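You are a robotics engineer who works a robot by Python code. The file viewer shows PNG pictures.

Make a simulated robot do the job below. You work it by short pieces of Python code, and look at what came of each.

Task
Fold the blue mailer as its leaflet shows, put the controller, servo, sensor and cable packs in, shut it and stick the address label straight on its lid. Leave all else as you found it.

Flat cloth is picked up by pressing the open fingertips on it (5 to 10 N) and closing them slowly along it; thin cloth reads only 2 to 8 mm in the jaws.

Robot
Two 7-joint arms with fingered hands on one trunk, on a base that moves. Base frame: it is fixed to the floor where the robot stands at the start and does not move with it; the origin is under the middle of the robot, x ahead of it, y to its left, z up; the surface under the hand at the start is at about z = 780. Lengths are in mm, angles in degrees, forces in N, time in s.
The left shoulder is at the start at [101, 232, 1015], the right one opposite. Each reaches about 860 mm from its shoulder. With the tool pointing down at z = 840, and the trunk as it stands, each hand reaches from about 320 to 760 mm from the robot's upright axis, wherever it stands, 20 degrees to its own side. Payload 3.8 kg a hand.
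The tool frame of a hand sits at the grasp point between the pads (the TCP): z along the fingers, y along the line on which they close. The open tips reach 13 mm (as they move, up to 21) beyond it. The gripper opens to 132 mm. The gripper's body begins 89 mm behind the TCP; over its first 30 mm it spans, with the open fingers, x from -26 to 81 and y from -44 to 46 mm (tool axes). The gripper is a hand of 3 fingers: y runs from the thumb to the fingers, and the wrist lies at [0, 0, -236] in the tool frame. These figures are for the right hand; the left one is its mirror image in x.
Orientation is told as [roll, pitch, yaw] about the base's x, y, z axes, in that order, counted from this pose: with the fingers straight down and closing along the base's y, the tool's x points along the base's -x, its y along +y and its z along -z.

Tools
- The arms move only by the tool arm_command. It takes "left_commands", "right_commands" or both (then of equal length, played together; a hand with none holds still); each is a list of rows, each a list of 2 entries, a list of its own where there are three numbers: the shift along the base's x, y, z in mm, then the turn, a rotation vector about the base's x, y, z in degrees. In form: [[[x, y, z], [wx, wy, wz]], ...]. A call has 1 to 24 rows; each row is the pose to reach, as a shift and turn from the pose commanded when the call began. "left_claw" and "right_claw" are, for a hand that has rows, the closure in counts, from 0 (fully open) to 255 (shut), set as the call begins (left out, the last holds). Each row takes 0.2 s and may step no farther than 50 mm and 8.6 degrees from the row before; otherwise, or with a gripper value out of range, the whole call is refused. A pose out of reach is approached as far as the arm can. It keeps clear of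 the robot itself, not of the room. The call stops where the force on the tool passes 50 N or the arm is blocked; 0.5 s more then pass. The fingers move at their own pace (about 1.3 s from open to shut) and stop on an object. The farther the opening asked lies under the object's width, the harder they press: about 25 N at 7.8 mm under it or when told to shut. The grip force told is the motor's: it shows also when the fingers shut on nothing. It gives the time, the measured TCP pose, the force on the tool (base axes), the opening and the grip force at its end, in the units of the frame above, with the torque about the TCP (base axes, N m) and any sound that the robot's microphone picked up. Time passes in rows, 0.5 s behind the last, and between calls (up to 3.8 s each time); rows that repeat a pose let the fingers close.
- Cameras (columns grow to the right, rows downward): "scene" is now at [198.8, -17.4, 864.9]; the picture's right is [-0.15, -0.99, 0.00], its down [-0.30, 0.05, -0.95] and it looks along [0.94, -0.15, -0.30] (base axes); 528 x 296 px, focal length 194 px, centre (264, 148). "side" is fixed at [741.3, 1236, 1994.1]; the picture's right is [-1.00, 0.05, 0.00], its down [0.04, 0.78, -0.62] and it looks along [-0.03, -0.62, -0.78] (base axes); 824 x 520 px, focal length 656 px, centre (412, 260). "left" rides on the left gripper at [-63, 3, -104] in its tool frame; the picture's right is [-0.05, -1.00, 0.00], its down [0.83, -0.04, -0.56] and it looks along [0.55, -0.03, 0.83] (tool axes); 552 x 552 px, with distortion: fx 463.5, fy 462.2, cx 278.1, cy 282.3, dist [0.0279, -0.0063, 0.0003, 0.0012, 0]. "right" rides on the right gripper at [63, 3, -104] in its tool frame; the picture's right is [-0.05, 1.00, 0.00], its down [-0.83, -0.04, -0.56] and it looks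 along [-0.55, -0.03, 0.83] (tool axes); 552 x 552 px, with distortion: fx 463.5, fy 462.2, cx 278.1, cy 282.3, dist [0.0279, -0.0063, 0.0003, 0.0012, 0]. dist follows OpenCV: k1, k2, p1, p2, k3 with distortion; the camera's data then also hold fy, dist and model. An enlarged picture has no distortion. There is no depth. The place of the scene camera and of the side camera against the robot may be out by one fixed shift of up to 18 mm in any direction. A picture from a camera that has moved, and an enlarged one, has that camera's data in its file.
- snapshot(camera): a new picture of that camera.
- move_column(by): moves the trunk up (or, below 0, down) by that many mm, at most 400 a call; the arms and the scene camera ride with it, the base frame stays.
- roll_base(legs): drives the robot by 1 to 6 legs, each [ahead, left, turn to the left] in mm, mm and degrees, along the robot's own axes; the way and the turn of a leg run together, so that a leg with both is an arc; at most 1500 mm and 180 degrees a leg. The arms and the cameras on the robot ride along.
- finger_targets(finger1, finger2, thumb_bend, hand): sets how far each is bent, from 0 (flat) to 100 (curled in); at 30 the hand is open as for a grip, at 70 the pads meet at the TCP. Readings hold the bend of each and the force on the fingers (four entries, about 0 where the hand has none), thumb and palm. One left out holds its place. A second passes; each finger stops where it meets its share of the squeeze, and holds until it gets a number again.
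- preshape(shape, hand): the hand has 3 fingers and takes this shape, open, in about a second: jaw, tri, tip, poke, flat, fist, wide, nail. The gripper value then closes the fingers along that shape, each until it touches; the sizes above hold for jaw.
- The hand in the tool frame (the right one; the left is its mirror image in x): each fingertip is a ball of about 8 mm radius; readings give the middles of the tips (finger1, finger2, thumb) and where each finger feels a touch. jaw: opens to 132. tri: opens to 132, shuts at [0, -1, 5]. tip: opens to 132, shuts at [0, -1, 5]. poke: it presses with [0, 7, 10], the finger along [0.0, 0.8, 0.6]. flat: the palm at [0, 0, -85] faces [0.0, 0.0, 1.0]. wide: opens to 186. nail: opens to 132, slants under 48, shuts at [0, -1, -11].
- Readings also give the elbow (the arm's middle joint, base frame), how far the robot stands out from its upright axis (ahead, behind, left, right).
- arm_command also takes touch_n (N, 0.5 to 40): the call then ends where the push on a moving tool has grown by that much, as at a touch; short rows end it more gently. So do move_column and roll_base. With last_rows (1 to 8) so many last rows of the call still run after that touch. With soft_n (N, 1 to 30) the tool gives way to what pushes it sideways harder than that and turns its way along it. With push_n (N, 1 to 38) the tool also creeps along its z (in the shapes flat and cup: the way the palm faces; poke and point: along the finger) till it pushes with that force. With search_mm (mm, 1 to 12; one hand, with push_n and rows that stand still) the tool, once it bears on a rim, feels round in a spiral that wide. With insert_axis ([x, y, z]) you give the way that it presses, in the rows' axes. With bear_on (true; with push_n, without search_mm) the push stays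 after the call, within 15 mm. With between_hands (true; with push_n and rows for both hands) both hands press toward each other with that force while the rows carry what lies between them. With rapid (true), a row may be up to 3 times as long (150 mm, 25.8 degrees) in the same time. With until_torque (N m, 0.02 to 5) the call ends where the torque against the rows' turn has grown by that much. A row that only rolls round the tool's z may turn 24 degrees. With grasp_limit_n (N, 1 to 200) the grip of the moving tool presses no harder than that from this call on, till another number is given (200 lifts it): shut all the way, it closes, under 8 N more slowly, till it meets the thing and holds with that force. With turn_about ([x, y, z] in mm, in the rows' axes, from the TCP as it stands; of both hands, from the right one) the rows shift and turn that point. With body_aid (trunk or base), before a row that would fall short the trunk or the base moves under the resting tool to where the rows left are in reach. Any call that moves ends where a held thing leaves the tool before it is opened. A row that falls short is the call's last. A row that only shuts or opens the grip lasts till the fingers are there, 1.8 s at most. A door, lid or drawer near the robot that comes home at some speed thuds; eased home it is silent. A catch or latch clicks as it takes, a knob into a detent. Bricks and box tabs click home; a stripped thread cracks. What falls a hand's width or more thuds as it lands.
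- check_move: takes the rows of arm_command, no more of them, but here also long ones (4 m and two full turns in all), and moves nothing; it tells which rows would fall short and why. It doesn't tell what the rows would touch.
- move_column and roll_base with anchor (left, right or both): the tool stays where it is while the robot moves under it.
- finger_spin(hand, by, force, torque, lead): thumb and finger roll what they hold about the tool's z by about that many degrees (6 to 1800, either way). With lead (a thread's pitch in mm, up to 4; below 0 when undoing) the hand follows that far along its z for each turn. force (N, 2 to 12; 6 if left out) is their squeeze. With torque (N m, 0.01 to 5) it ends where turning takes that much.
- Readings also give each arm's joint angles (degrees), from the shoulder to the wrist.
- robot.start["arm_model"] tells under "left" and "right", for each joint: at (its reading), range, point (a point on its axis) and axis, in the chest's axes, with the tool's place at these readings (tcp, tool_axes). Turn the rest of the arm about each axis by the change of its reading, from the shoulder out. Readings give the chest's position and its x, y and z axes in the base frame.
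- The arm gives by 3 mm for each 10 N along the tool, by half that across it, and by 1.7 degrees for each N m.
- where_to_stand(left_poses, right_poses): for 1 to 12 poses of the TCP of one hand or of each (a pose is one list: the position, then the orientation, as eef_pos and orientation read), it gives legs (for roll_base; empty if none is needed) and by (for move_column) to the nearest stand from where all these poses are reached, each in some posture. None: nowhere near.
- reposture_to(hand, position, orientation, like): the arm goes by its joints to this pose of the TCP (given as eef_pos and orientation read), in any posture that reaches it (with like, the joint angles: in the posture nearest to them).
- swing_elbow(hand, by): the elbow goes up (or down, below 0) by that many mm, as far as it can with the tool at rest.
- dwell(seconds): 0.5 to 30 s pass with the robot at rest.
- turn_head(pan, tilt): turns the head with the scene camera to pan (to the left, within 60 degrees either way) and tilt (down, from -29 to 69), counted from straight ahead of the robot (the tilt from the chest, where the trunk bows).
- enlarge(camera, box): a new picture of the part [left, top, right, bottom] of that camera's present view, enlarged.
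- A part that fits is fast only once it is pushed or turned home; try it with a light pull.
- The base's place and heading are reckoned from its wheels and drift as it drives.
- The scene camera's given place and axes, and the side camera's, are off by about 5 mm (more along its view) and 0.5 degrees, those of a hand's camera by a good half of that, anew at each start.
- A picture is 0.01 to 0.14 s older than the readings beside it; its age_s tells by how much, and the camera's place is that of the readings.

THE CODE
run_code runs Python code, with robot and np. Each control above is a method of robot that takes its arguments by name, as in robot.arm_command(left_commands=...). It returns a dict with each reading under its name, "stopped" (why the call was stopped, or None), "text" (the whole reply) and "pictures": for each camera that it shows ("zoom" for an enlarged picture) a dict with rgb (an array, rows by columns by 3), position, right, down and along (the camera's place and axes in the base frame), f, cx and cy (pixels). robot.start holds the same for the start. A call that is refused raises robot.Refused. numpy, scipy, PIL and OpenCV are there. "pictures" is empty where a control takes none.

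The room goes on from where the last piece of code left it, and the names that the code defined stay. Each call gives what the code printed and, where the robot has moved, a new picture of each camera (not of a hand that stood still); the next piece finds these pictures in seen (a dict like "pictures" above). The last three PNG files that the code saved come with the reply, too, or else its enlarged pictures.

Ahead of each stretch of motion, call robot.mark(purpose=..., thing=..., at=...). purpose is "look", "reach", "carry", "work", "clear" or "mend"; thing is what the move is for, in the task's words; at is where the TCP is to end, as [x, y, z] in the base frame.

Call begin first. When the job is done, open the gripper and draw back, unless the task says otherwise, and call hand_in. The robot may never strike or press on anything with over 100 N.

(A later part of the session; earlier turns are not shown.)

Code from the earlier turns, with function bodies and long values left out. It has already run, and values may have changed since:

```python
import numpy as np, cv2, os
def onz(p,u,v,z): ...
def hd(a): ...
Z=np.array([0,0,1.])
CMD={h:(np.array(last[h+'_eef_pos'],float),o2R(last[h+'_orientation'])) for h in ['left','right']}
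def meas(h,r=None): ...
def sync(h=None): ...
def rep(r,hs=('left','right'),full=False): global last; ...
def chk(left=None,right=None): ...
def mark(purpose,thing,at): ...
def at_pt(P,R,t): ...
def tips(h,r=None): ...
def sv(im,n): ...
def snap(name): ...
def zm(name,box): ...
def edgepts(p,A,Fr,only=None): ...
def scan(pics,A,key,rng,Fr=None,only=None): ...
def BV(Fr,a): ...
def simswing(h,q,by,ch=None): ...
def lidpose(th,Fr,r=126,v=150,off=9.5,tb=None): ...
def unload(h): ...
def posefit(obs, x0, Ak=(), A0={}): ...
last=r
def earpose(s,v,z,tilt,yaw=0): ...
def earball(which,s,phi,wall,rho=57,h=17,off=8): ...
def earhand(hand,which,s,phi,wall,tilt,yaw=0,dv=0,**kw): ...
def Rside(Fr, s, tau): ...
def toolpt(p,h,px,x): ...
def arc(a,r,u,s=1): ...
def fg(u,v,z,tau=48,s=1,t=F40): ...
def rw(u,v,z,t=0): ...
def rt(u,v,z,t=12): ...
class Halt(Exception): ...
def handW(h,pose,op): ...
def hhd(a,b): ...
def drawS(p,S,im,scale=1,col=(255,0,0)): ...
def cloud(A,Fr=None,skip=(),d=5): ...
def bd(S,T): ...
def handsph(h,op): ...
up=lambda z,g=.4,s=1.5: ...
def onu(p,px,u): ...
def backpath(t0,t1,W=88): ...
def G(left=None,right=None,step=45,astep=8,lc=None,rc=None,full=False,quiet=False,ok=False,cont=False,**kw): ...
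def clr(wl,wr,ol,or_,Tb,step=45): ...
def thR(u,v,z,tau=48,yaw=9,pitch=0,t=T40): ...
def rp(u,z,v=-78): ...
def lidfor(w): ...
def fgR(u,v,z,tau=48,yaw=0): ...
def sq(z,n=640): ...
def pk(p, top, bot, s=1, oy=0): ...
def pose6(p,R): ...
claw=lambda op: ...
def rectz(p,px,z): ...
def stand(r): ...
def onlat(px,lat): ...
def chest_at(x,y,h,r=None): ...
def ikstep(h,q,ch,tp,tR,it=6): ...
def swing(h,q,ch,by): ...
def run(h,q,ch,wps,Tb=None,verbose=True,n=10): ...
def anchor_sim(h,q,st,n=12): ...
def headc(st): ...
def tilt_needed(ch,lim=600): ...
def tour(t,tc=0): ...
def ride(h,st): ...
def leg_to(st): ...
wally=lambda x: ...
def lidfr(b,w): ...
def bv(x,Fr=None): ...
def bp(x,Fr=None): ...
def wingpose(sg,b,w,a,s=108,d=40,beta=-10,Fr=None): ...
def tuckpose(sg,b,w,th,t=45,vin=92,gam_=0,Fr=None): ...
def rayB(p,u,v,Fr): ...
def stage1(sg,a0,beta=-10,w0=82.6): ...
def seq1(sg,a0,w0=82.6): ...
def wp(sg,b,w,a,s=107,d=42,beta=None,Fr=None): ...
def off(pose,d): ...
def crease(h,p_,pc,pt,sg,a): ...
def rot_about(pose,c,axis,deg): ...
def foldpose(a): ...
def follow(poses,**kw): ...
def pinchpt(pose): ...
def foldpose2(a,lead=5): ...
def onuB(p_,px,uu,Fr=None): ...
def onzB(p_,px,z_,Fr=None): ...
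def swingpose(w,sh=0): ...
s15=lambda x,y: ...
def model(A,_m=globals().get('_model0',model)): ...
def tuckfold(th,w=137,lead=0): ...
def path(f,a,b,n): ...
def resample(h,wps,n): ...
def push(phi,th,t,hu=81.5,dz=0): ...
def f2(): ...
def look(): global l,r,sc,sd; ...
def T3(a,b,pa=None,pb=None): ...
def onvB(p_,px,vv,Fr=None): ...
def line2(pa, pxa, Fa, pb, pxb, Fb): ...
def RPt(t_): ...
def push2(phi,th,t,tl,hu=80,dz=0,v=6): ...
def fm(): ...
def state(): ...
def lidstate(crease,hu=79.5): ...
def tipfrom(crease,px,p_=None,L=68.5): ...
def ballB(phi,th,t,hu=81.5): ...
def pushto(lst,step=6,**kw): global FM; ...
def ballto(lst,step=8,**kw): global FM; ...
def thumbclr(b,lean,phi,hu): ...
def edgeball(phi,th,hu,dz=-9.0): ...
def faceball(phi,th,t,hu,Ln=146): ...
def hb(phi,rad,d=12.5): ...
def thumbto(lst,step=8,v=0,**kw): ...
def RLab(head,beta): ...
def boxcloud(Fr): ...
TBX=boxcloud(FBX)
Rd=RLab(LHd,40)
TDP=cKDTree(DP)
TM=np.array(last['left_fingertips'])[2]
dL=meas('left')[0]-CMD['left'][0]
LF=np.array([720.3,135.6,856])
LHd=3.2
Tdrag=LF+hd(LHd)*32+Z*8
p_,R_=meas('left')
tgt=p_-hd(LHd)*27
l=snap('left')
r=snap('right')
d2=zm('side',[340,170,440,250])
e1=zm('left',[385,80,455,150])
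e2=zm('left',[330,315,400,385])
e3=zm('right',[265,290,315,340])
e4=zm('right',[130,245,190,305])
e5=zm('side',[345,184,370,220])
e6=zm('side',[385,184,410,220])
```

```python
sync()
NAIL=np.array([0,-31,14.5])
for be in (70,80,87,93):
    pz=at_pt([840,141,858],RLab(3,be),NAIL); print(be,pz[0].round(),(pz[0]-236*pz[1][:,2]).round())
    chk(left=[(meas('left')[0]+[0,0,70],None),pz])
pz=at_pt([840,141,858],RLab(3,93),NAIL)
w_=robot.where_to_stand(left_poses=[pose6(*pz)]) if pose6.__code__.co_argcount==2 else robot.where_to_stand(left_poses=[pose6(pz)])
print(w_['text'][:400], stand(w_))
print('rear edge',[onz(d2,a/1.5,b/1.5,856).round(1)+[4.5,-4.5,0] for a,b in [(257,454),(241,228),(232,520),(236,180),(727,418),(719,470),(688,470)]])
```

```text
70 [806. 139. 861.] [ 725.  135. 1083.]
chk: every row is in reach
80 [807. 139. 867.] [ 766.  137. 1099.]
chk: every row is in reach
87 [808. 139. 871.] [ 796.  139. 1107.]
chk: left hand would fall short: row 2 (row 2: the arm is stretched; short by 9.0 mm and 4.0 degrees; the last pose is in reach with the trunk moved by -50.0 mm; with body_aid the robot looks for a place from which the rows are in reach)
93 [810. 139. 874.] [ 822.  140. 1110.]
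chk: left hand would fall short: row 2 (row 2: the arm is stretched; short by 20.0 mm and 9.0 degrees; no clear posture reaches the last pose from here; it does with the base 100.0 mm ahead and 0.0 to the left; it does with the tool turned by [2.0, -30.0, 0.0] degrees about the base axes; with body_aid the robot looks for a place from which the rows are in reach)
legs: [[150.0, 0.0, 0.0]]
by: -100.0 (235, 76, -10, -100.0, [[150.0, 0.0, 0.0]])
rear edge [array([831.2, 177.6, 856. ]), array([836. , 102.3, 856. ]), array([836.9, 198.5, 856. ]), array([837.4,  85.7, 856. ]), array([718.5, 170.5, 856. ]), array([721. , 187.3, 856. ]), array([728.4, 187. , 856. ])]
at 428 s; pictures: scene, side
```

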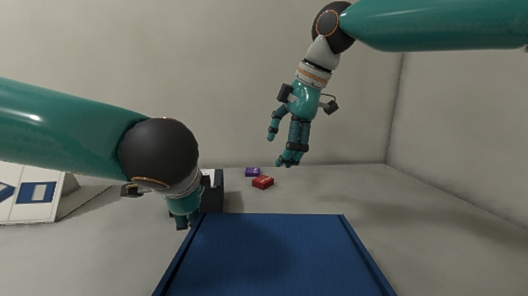

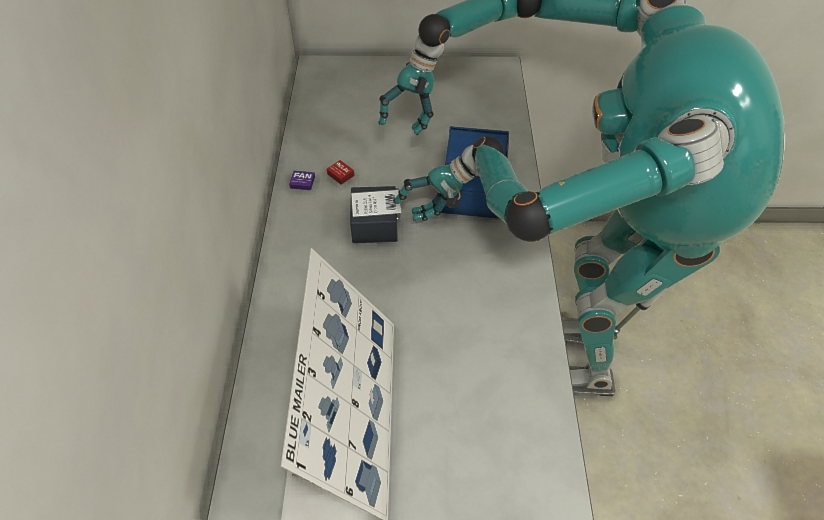

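```python
p_,R_=meas('left'); sync()
NAIL=np.array([0,-51.2,13.3]); RN=RLab(3,94)
tgtN=at_pt([835.5,149,855.5+7],RN,NAIL)
w1=[(p_+[4,4,22],RLab(3.5,43)),(np.array([712,146,895.]),RLab(3,65)),(np.array([722,156,895.]),RLab(3,88))]
clr(w1,None,60,72,TDP,step=15)
mark('mend','address label',tgtN[0])
G(left=w1,step=35,lc=claw(73),cont=True,quiet=True)
rr=robot.roll_base(legs=[[60,0,0]]); rep(rr); sync(); print(last['robot x, y, heading'])
G(left=[tgtN],step=15,full=True)
print(tips('left').round(1))
l=snap('left'); e5=zm('side',[338,180,378,220]); sv(up(l,.6,1.5),'a.png'); sv(up(e5,.7,1.6),'b.png')
```

```text
[(117, 11, 131), (118, 22, 131), (121, 29, 131), (122, 30, 131), (118, 35, 131), (122, 36, 131), (128, 33, 131), (138, 27, 131)]
left joints allow a turn about the tool's z of: [220.0, -120.0] | stops so far: 1, the hardest at 53 N
L p [723.1, 154.6, 894.0] o [-1.7, 0.3, 93.1] F [0.4, -0.2, 0.5] M [-0.01, -0.03, 0.01] open 72.3 ff [0.0, 0.1, 0.0, 0.0, 0.0, 0.0] d [ 1.1 -1.4 -1. ]
stops so far: 1, the hardest at 53 N
L p [779.5, 145.0, 895.5] o [-1.9, 0.2, 93.1] F [-0.7, -0.1, -0.1] M [0.01, 0.0, -0.02] open 72.3 ff [0.0, 0.1, 0.1, 0.0, 0.0, 0.1] d [ 57.5 -11.    0.5]
R p [768.3, -56.7, 942.0] o [-24.2, -12.6, 103.1] F [0.9, 0.4, 0.6] M [0.01, 0.0, 0.01] open 72.9 ff [0.0, 0.1, 0.0, 0.0, 0.0, 0.0] d [ 58.1 -11.1  -0.7]
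[145.3, 91.5, -10.2]
left joints allow a turn about the tool's z of: [210.0, -120.0] | stops so far: 1, the hardest at 53 N
L p [787.3, 145.2, 877.0] o [4.0, -0.2, 93.1] F [0.3, -0.2, -0.4] M [-0.03, -0.05, 0.01] open 72.3 ff [0.0, 0.0, 0.0, 0.1, 0.1, 0.1] d [ 1.9 -1.2 -2.3]
   tips [[-11.7, 44.0, 4.9], [11.9, 44.2, 5.1], [-0.2, -44.7, 3.6]] bend [48.0, 48.0, 48.0] q [93.8, 35.2, -69.0, 47.2, -92.5, 90.0, 44.3] elbow [561.0, 318.7, 1131.2]
R p [768.8, -58.0, 942.2] o [-24.1, -12.6, 103.1] F [0.3, -0.9, -1.2] M [0.0, -0.05, 0.05] open 72.9 ff [0.1, 0.0, 0.0, 0.0, 0.0, 0.0] d [ 0.5 -1.3  0.2]
   tips [[12.0, 44.5, 5.5], [-12.4, 44.9, 5.0], [0.2, -46.2, 4.1]] bend [48.0, 48.0, 48.0] q [90.6, 40.6, -60.8, 74.3, 80.3, -68.6, -149.3] elbow [440.3, -296.9, 1128.7]
[[742.5 154.5 875.2]
 [743.6 130.9 875. ]
 [831.6 147.8 870.3]]
at 432 s; pictures: scene, right, left, side, a.png, b.png
```

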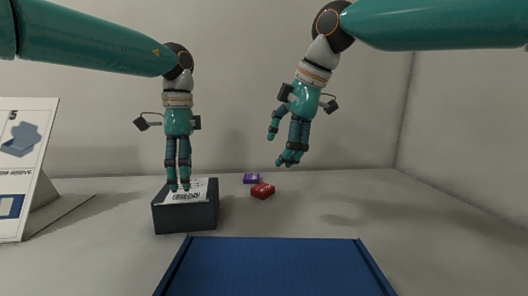

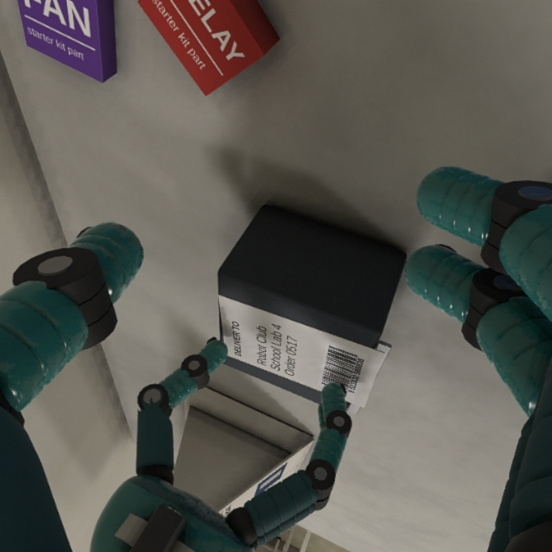

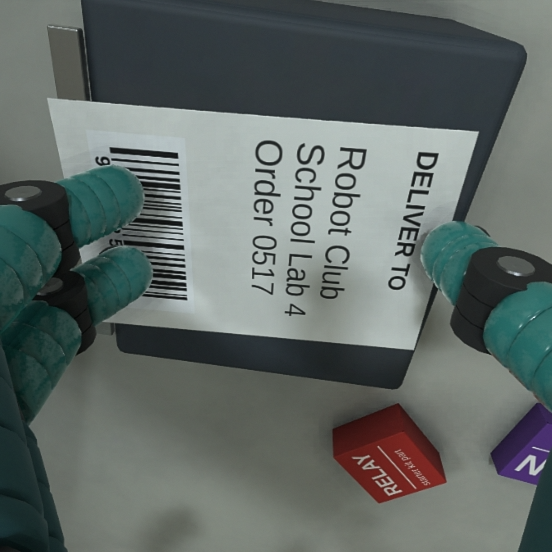

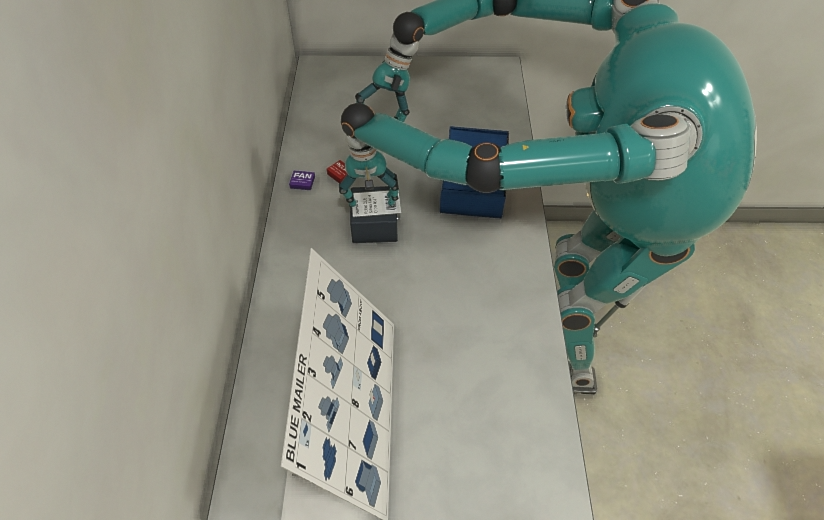

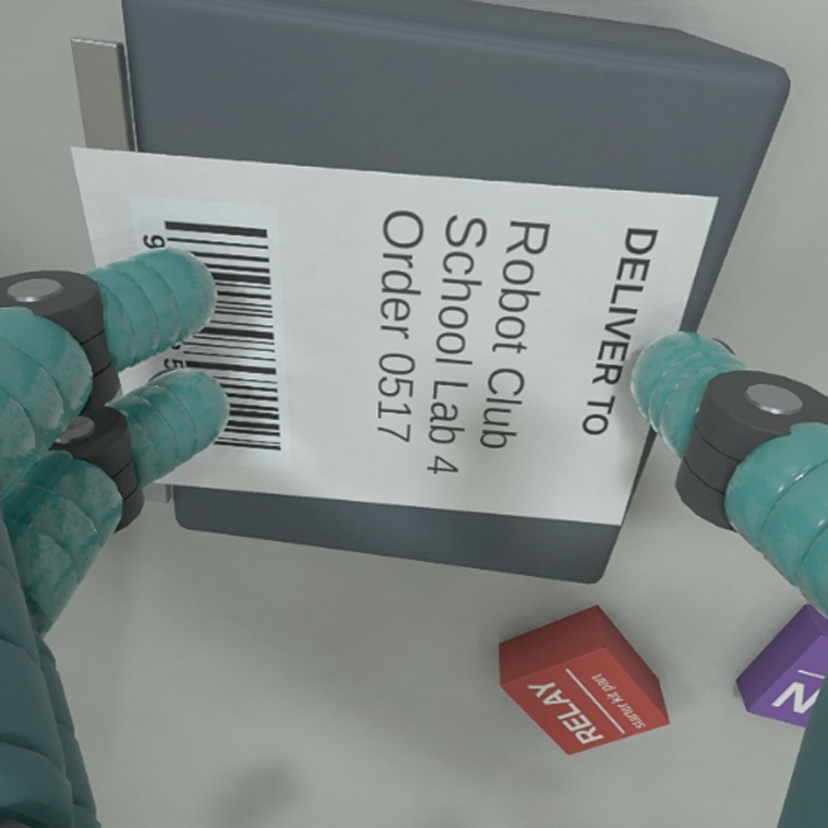

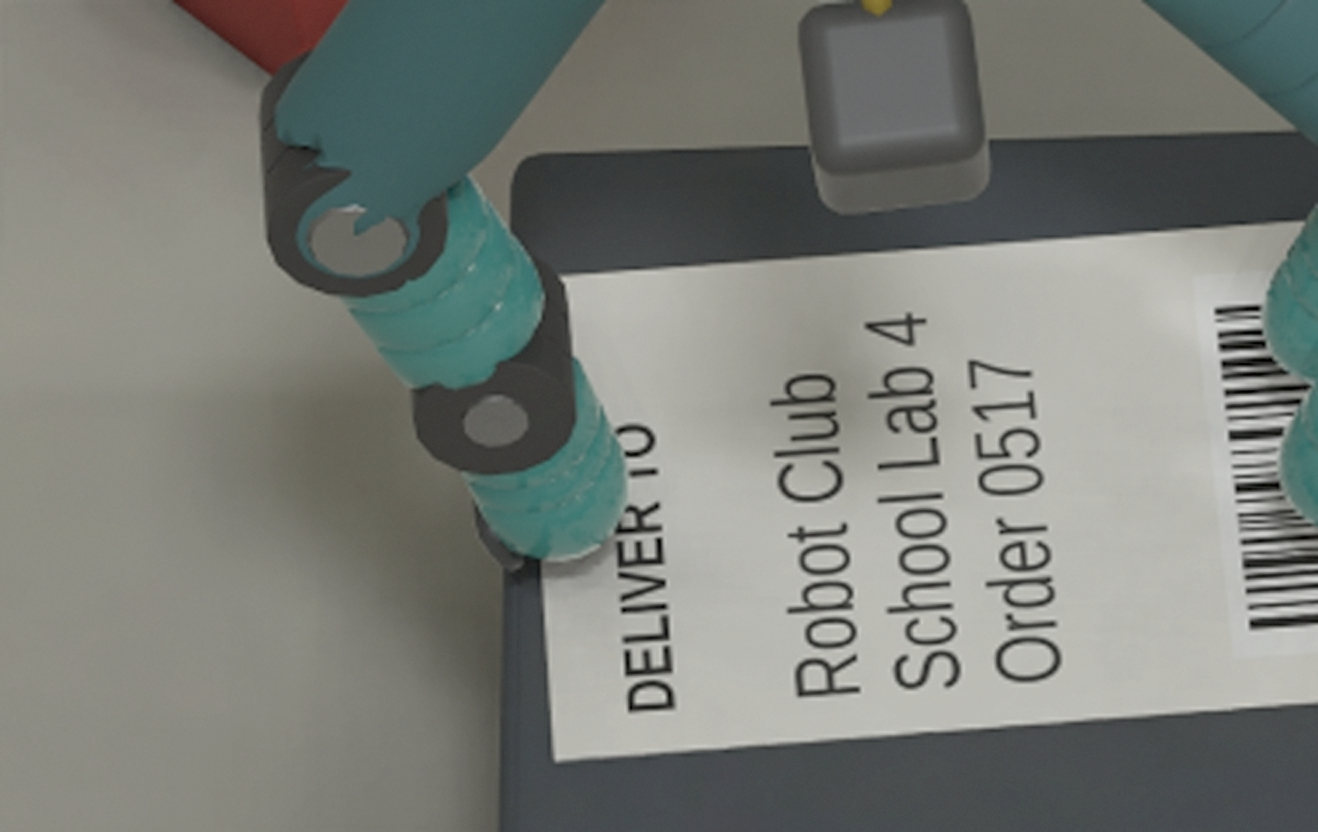

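```python
p_,R_=CMD['left']
mark('mend','address label',p_+[-1,0,-6])
G(left=[(p_+[-1.2,0,-2],R_),(p_+[-1.2,0,-9],R_)],step=1.5,touch_n=1.5,ok=True,full=True)
print(tips('left').round(1),last.get('left_touch'))
e5=zm('side',[338,180,378,220]); e4=zm('right',[190,320,250,380]); sv(up(e4,.55,1.5),'a.png'); sv(up(e5,.7,1.6),'b.png')
```

```text
STOPPED: stopped in row 7 (left hand): the force on the tool changed by as much as was asked; the commanded pose now lies on the row's line, as far along as the tool got
left joints allow a turn about the tool's z of: [210.0, -120.0] | stops so far: 1, the hardest at 53 N | stopped in row 7 (left hand): the force on the tool changed by as much as was asked; the commanded pose now lies on the row's line, as far along as the tool got
L p [785.1, 145.2, 871.1] o [3.9, -0.1, 93.1] F [-0.3, -0.8, 1.6] M [0.01, -0.12, 0.01] open 73.5 ff [0.1, 0.0, 0.0, 0.1, 1.9, 0.0] d [0. 0. 0.]
   tips [[-11.7, 44.0, 4.9], [11.9, 44.2, 5.1], [-0.2, -44.7, 3.6]] bend [48.0, 48.0, 48.0] q [93.2, 35.3, -69.1, 48.1, -92.7, 89.4, 44.9] elbow [559.0, 322.8, 1128.9]
R p [768.4, -57.9, 942.3] o [-24.1, -12.6, 103.1] F [-0.2, -0.1, -0.7] M [0.02, 0.02, -0.01] open 72.9 ff [0.0, 0.0, 0.0, 0.0, 0.0, 0.0] d [ 0.1 -1.2  0.3]
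   tips [[12.0, 44.5, 5.5], [-12.4, 44.9, 5.0], [0.2, -46.2, 4.1]] bend [48.0, 48.0, 48.0] q [90.5, 40.6, -60.8, 74.3, 80.3, -68.6, -149.3] elbow [440.3, -296.9, 1128.7]
[[740.3 154.5 869.2]
 [741.4 130.9 869. ]
 [829.4 147.8 864.5]] [None, None, [0.3, -51.2, 13.9]]
at 434 s; pictures: scene, left, side, a.png, b.png
```

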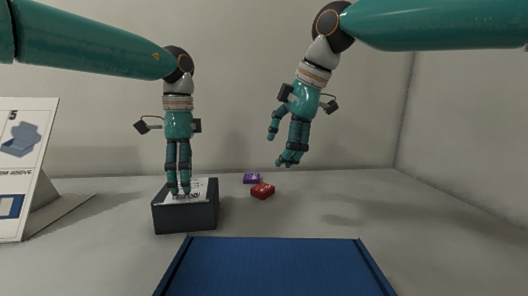

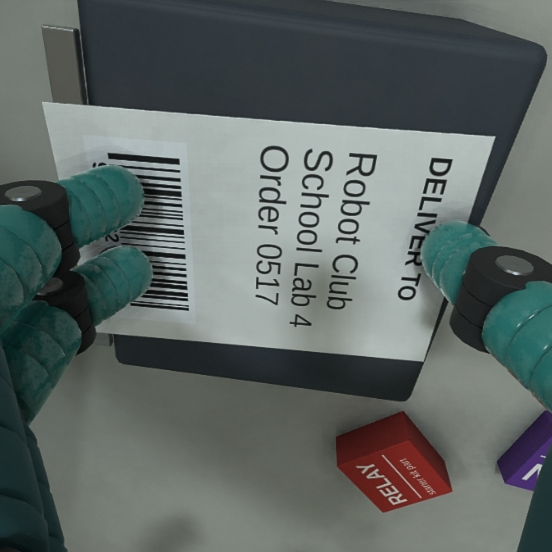

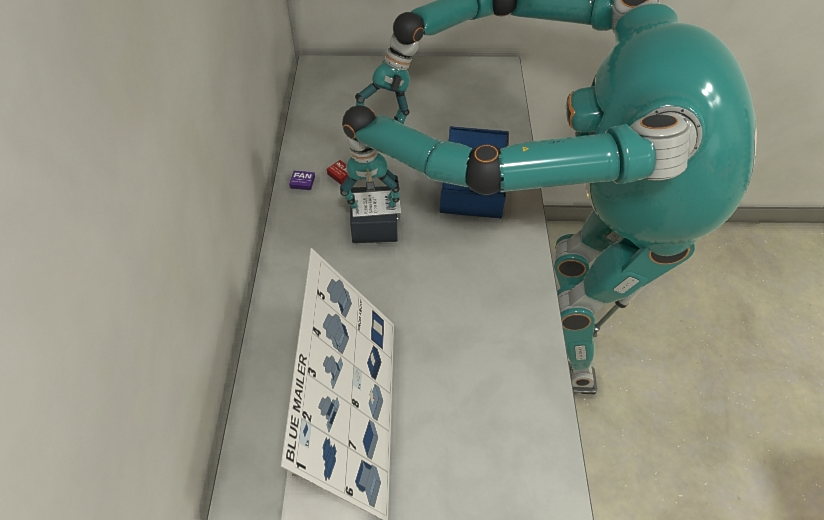

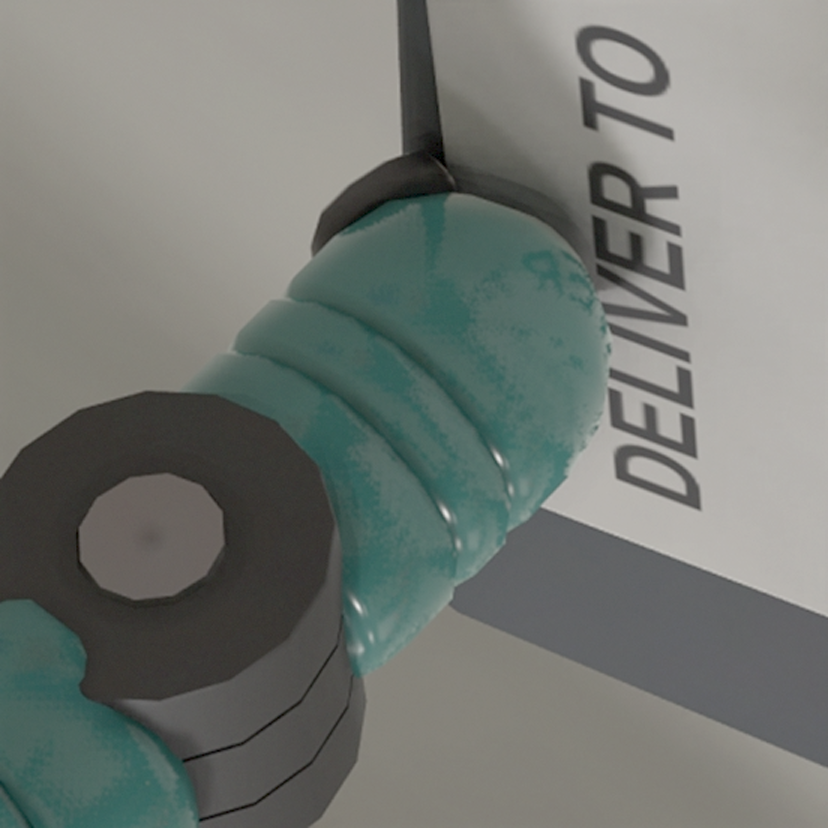

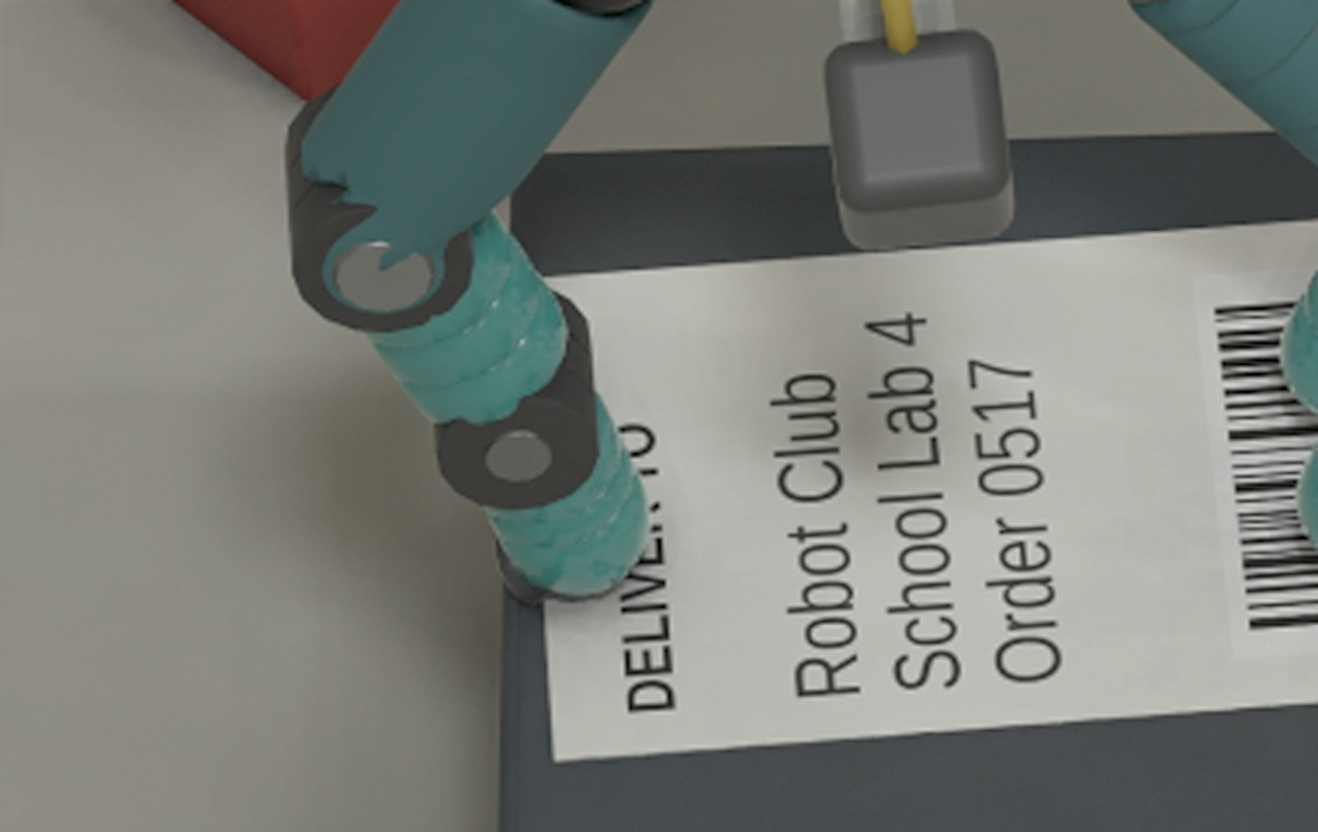

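```python
p_,R_=meas('left')
mark('mend','address label',p_-hd(4)*29)
G(left=[(p_-hd(4)*10,R_)],step=2.5,push_n=2,insert_axis=[0,0,-1],ok=True,full=True)
print(tips('left').round(1),last.get('left_touch'))
e5=zm('side',[338,175,418,225]); l=snap('left'); sv(up(l,.6,1.5),'a.png'); sv(up(e5,.7,1.6),'b.png')
```

```text
left joints allow a turn about the tool's z of: [220.0, -120.0] | stops so far: 1, the hardest at 53 N
L p [779.0, 145.6, 872.1] o [3.6, -0.1, 93.2] F [6.1, -0.5, 1.0] M [0.0, -0.15, -0.04] open 76.2 ff [0.0, 0.0, 0.0, 0.1, 6.6, 0.1] d [0. 0. 0.]
   tips [[-11.7, 44.0, 4.9], [11.9, 44.2, 5.1], [-0.2, -50.6, 4.0]] bend [48.0, 48.0, 46.0] q [92.4, 37.3, -69.1, 52.9, -92.9, 89.1, 47.7] elbow [559.9, 334.4, 1127.2]
R p [769.2, -58.0, 941.9] o [-24.1, -12.6, 103.1] F [-1.0, 0.3, 0.2] M [-0.02, -0.01, 0.0] open 72.9 ff [0.1, 0.0, 0.1, 0.0, 0.0, 0.1] d [ 0.9 -1.3 -0.1]
   tips [[12.0, 44.5, 5.5], [-12.4, 44.9, 5.0], [0.2, -46.2, 4.1]] bend [48.0, 48.0, 48.0] q [90.5, 40.6, -60.8, 74.3, 80.3, -68.6, -149.3] elbow [440.3, -296.9, 1128.7]
[[734.2 154.8 870. ]
 [735.3 131.2 869.8]
 [829.2 148.6 864.9]] [None, None, [-2.2, -56.4, 12.6]]
at 436 s; pictures: scene, left, side, a.png, b.png
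```

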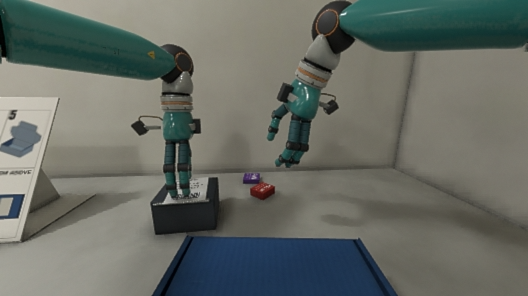

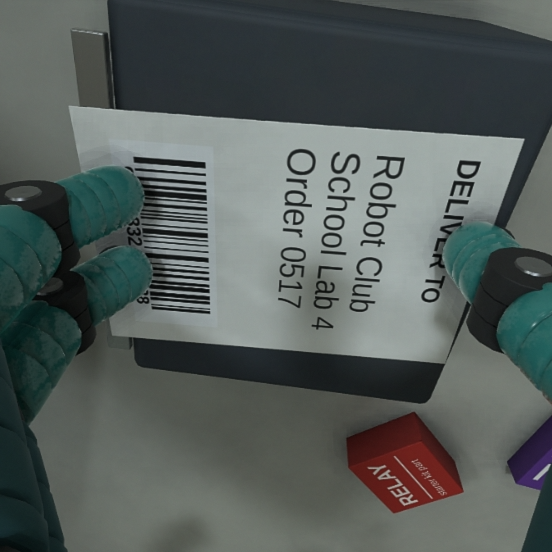

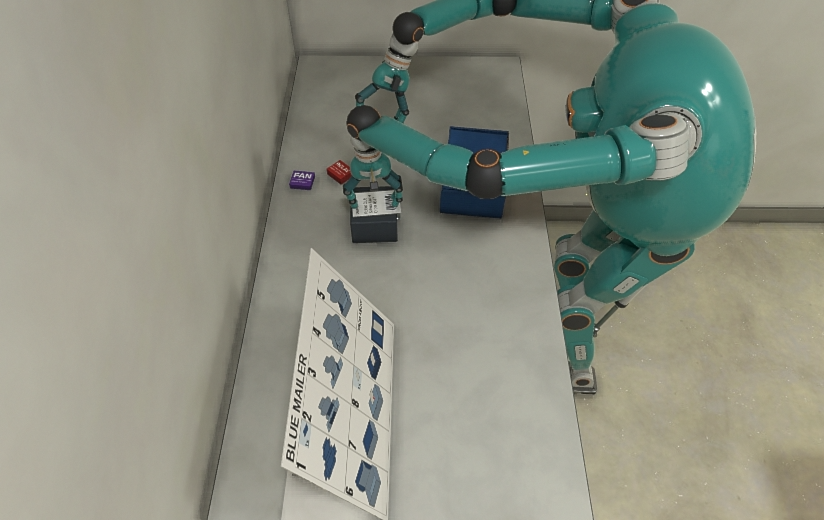

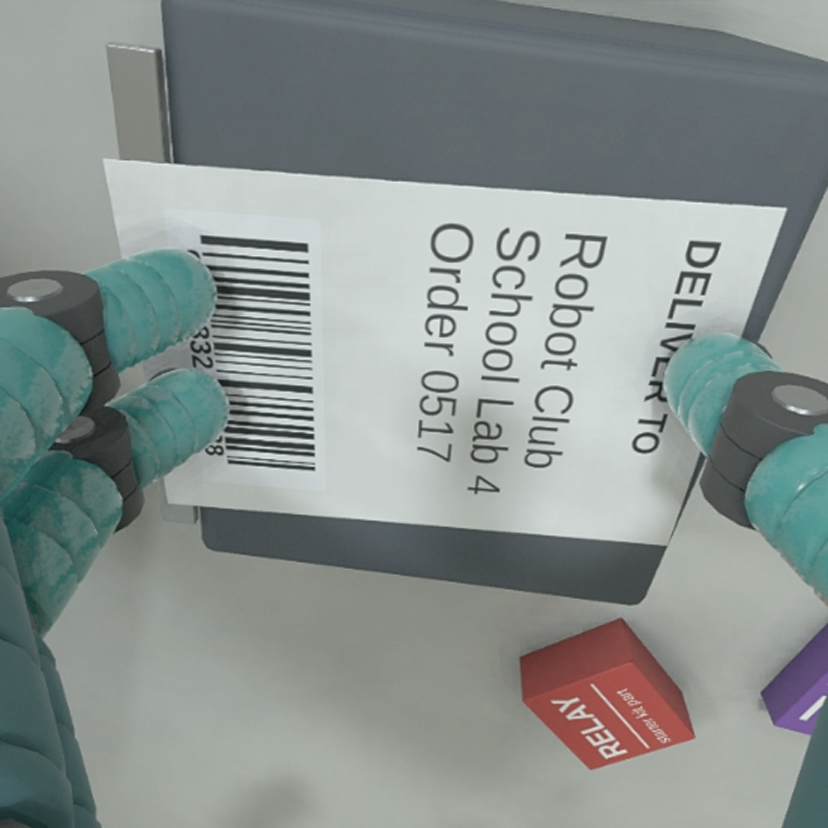

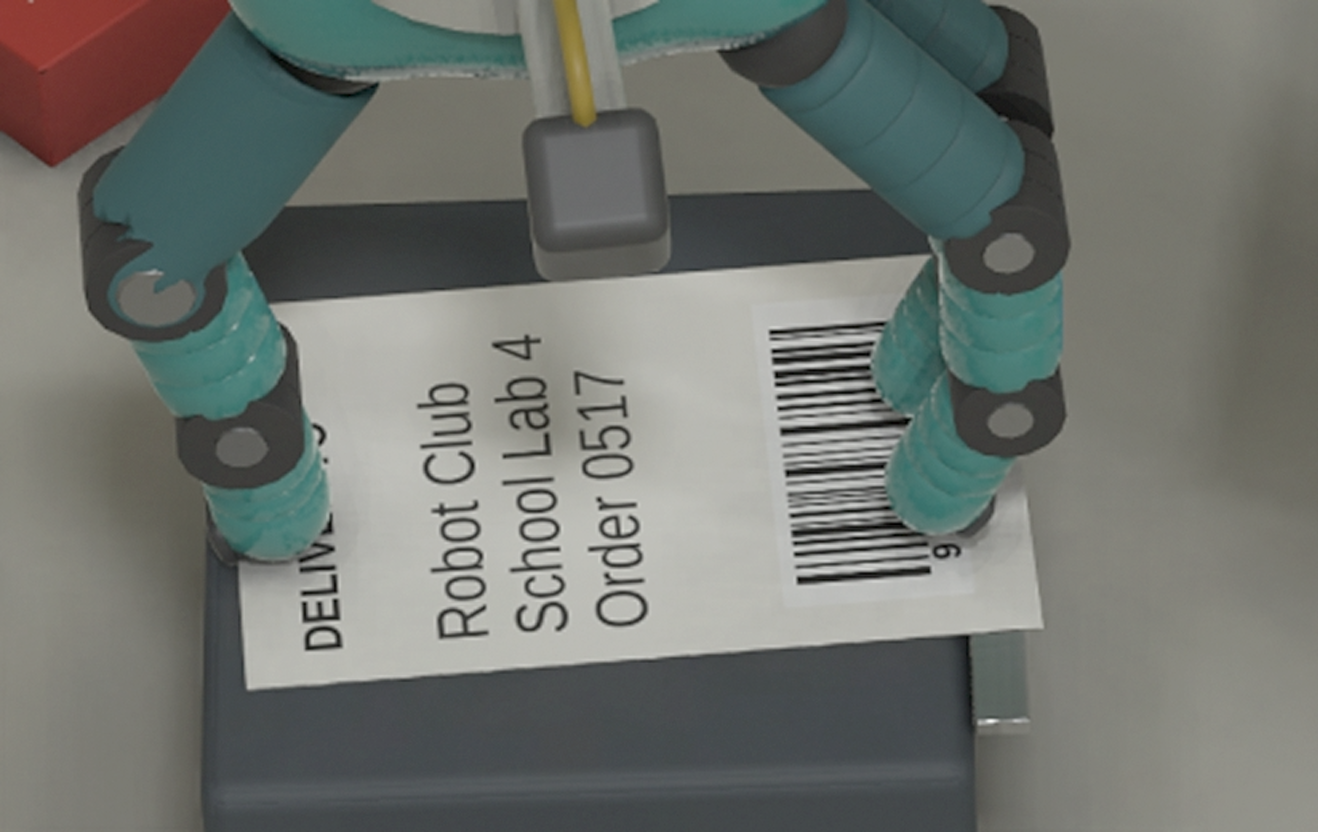

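```python
def dstate(tag='b.png'):
    global e5,l
    e5=zm('side',[338,175,418,245]); l=snap('left'); sv(up(l,.6,1.5),'a.png'); sv(up(e5,.7,1.6),tag)
    print(tips('left').round(1),last.get('left_touch'))
p_,R_=meas('left')
G(left=[(p_-hd(4)*9,R_)],step=2.25,push_n=2,insert_axis=[0,0,-1],ok=True,quiet=True)
dstate()
```

```text
left joints allow a turn about the tool's z of: [220.0, -120.0] | stops so far: 1, the hardest at 53 N
L p [767.0, 143.9, 871.7] o [3.8, 0.0, 93.2] F [-0.9, 0.9, 2.6] M [0.03, -0.13, 0.05] open 70.2 ff [0.0, 0.0, 0.0, 0.1, 3.2, 0.1] d [0. 0. 0.]
[[722.2 153.1 869.7]
 [723.3 129.5 869.5]
 [809.4 146.3 865.5]] [None, None, [1.0, -47.8, 13.0]]
at 437 s; pictures: scene, left, side, a.png, b.png
```

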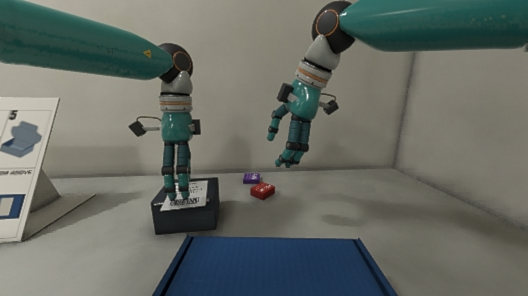

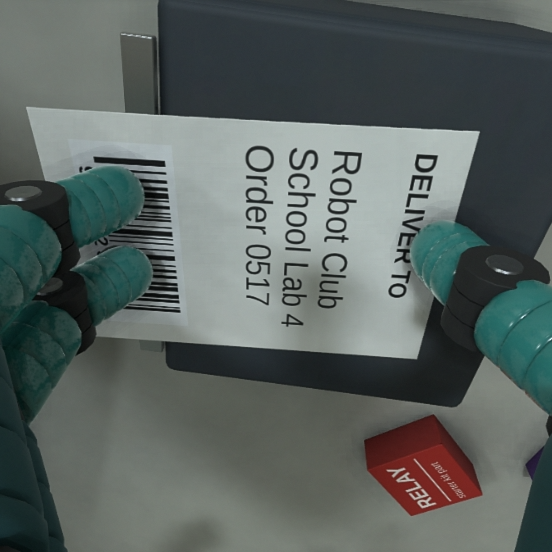

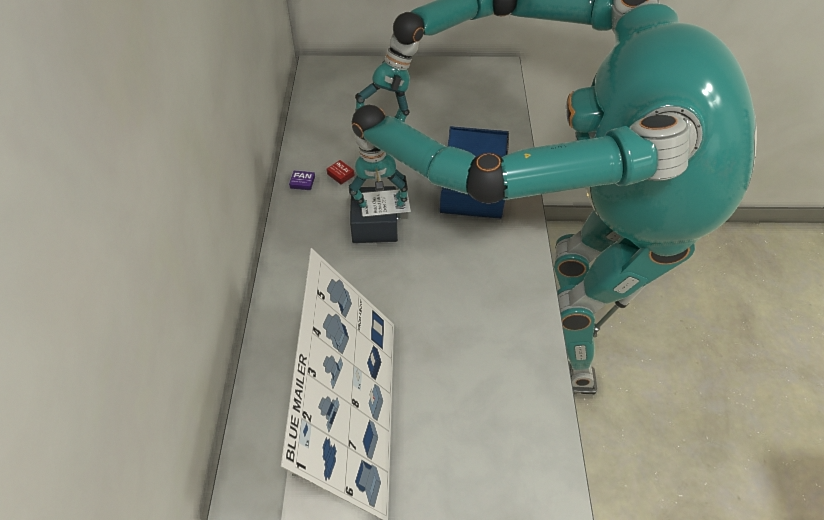

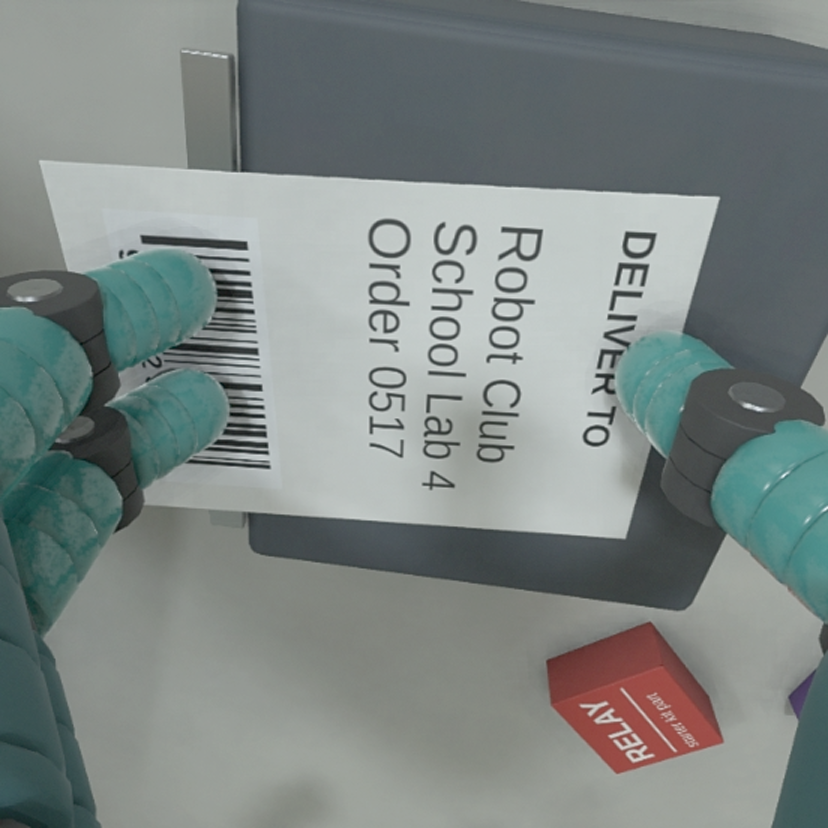

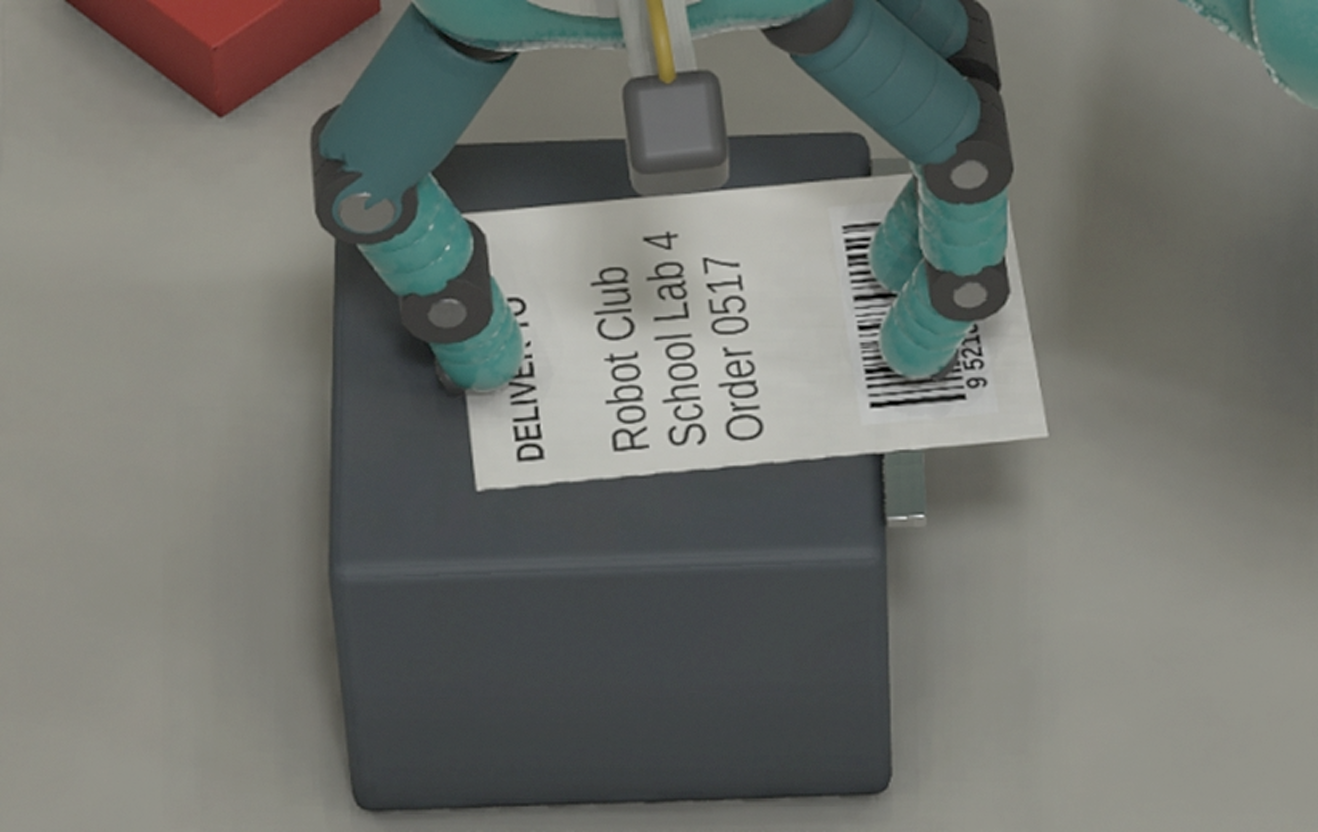

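```python
p_,R_=meas('left')
G(left=[(p_-hd(5)*8,R_)],step=2.7,push_n=1.5,insert_axis=[0,0,-1],ok=True,quiet=True)
dstate()
```

```text
left joints allow a turn about the tool's z of: [220.0, -120.0] | stops so far: 1, the hardest at 53 N
L p [758.3, 143.5, 872.1] o [3.9, -0.1, 93.1] F [0.6, 0.8, 1.6] M [0.03, -0.08, 0.03] open 75.0 ff [0.0, 0.1, 0.0, 0.0, 1.4, 0.0] d [0. 0. 0.]
[[713.5 152.8 870.2]
 [714.6 129.2 870. ]
 [806.3 145.7 864.7]] [None, None, [1.0, -53.1, 12.5]]
at 438 s; pictures: scene, left, side, a.png, b.png
```

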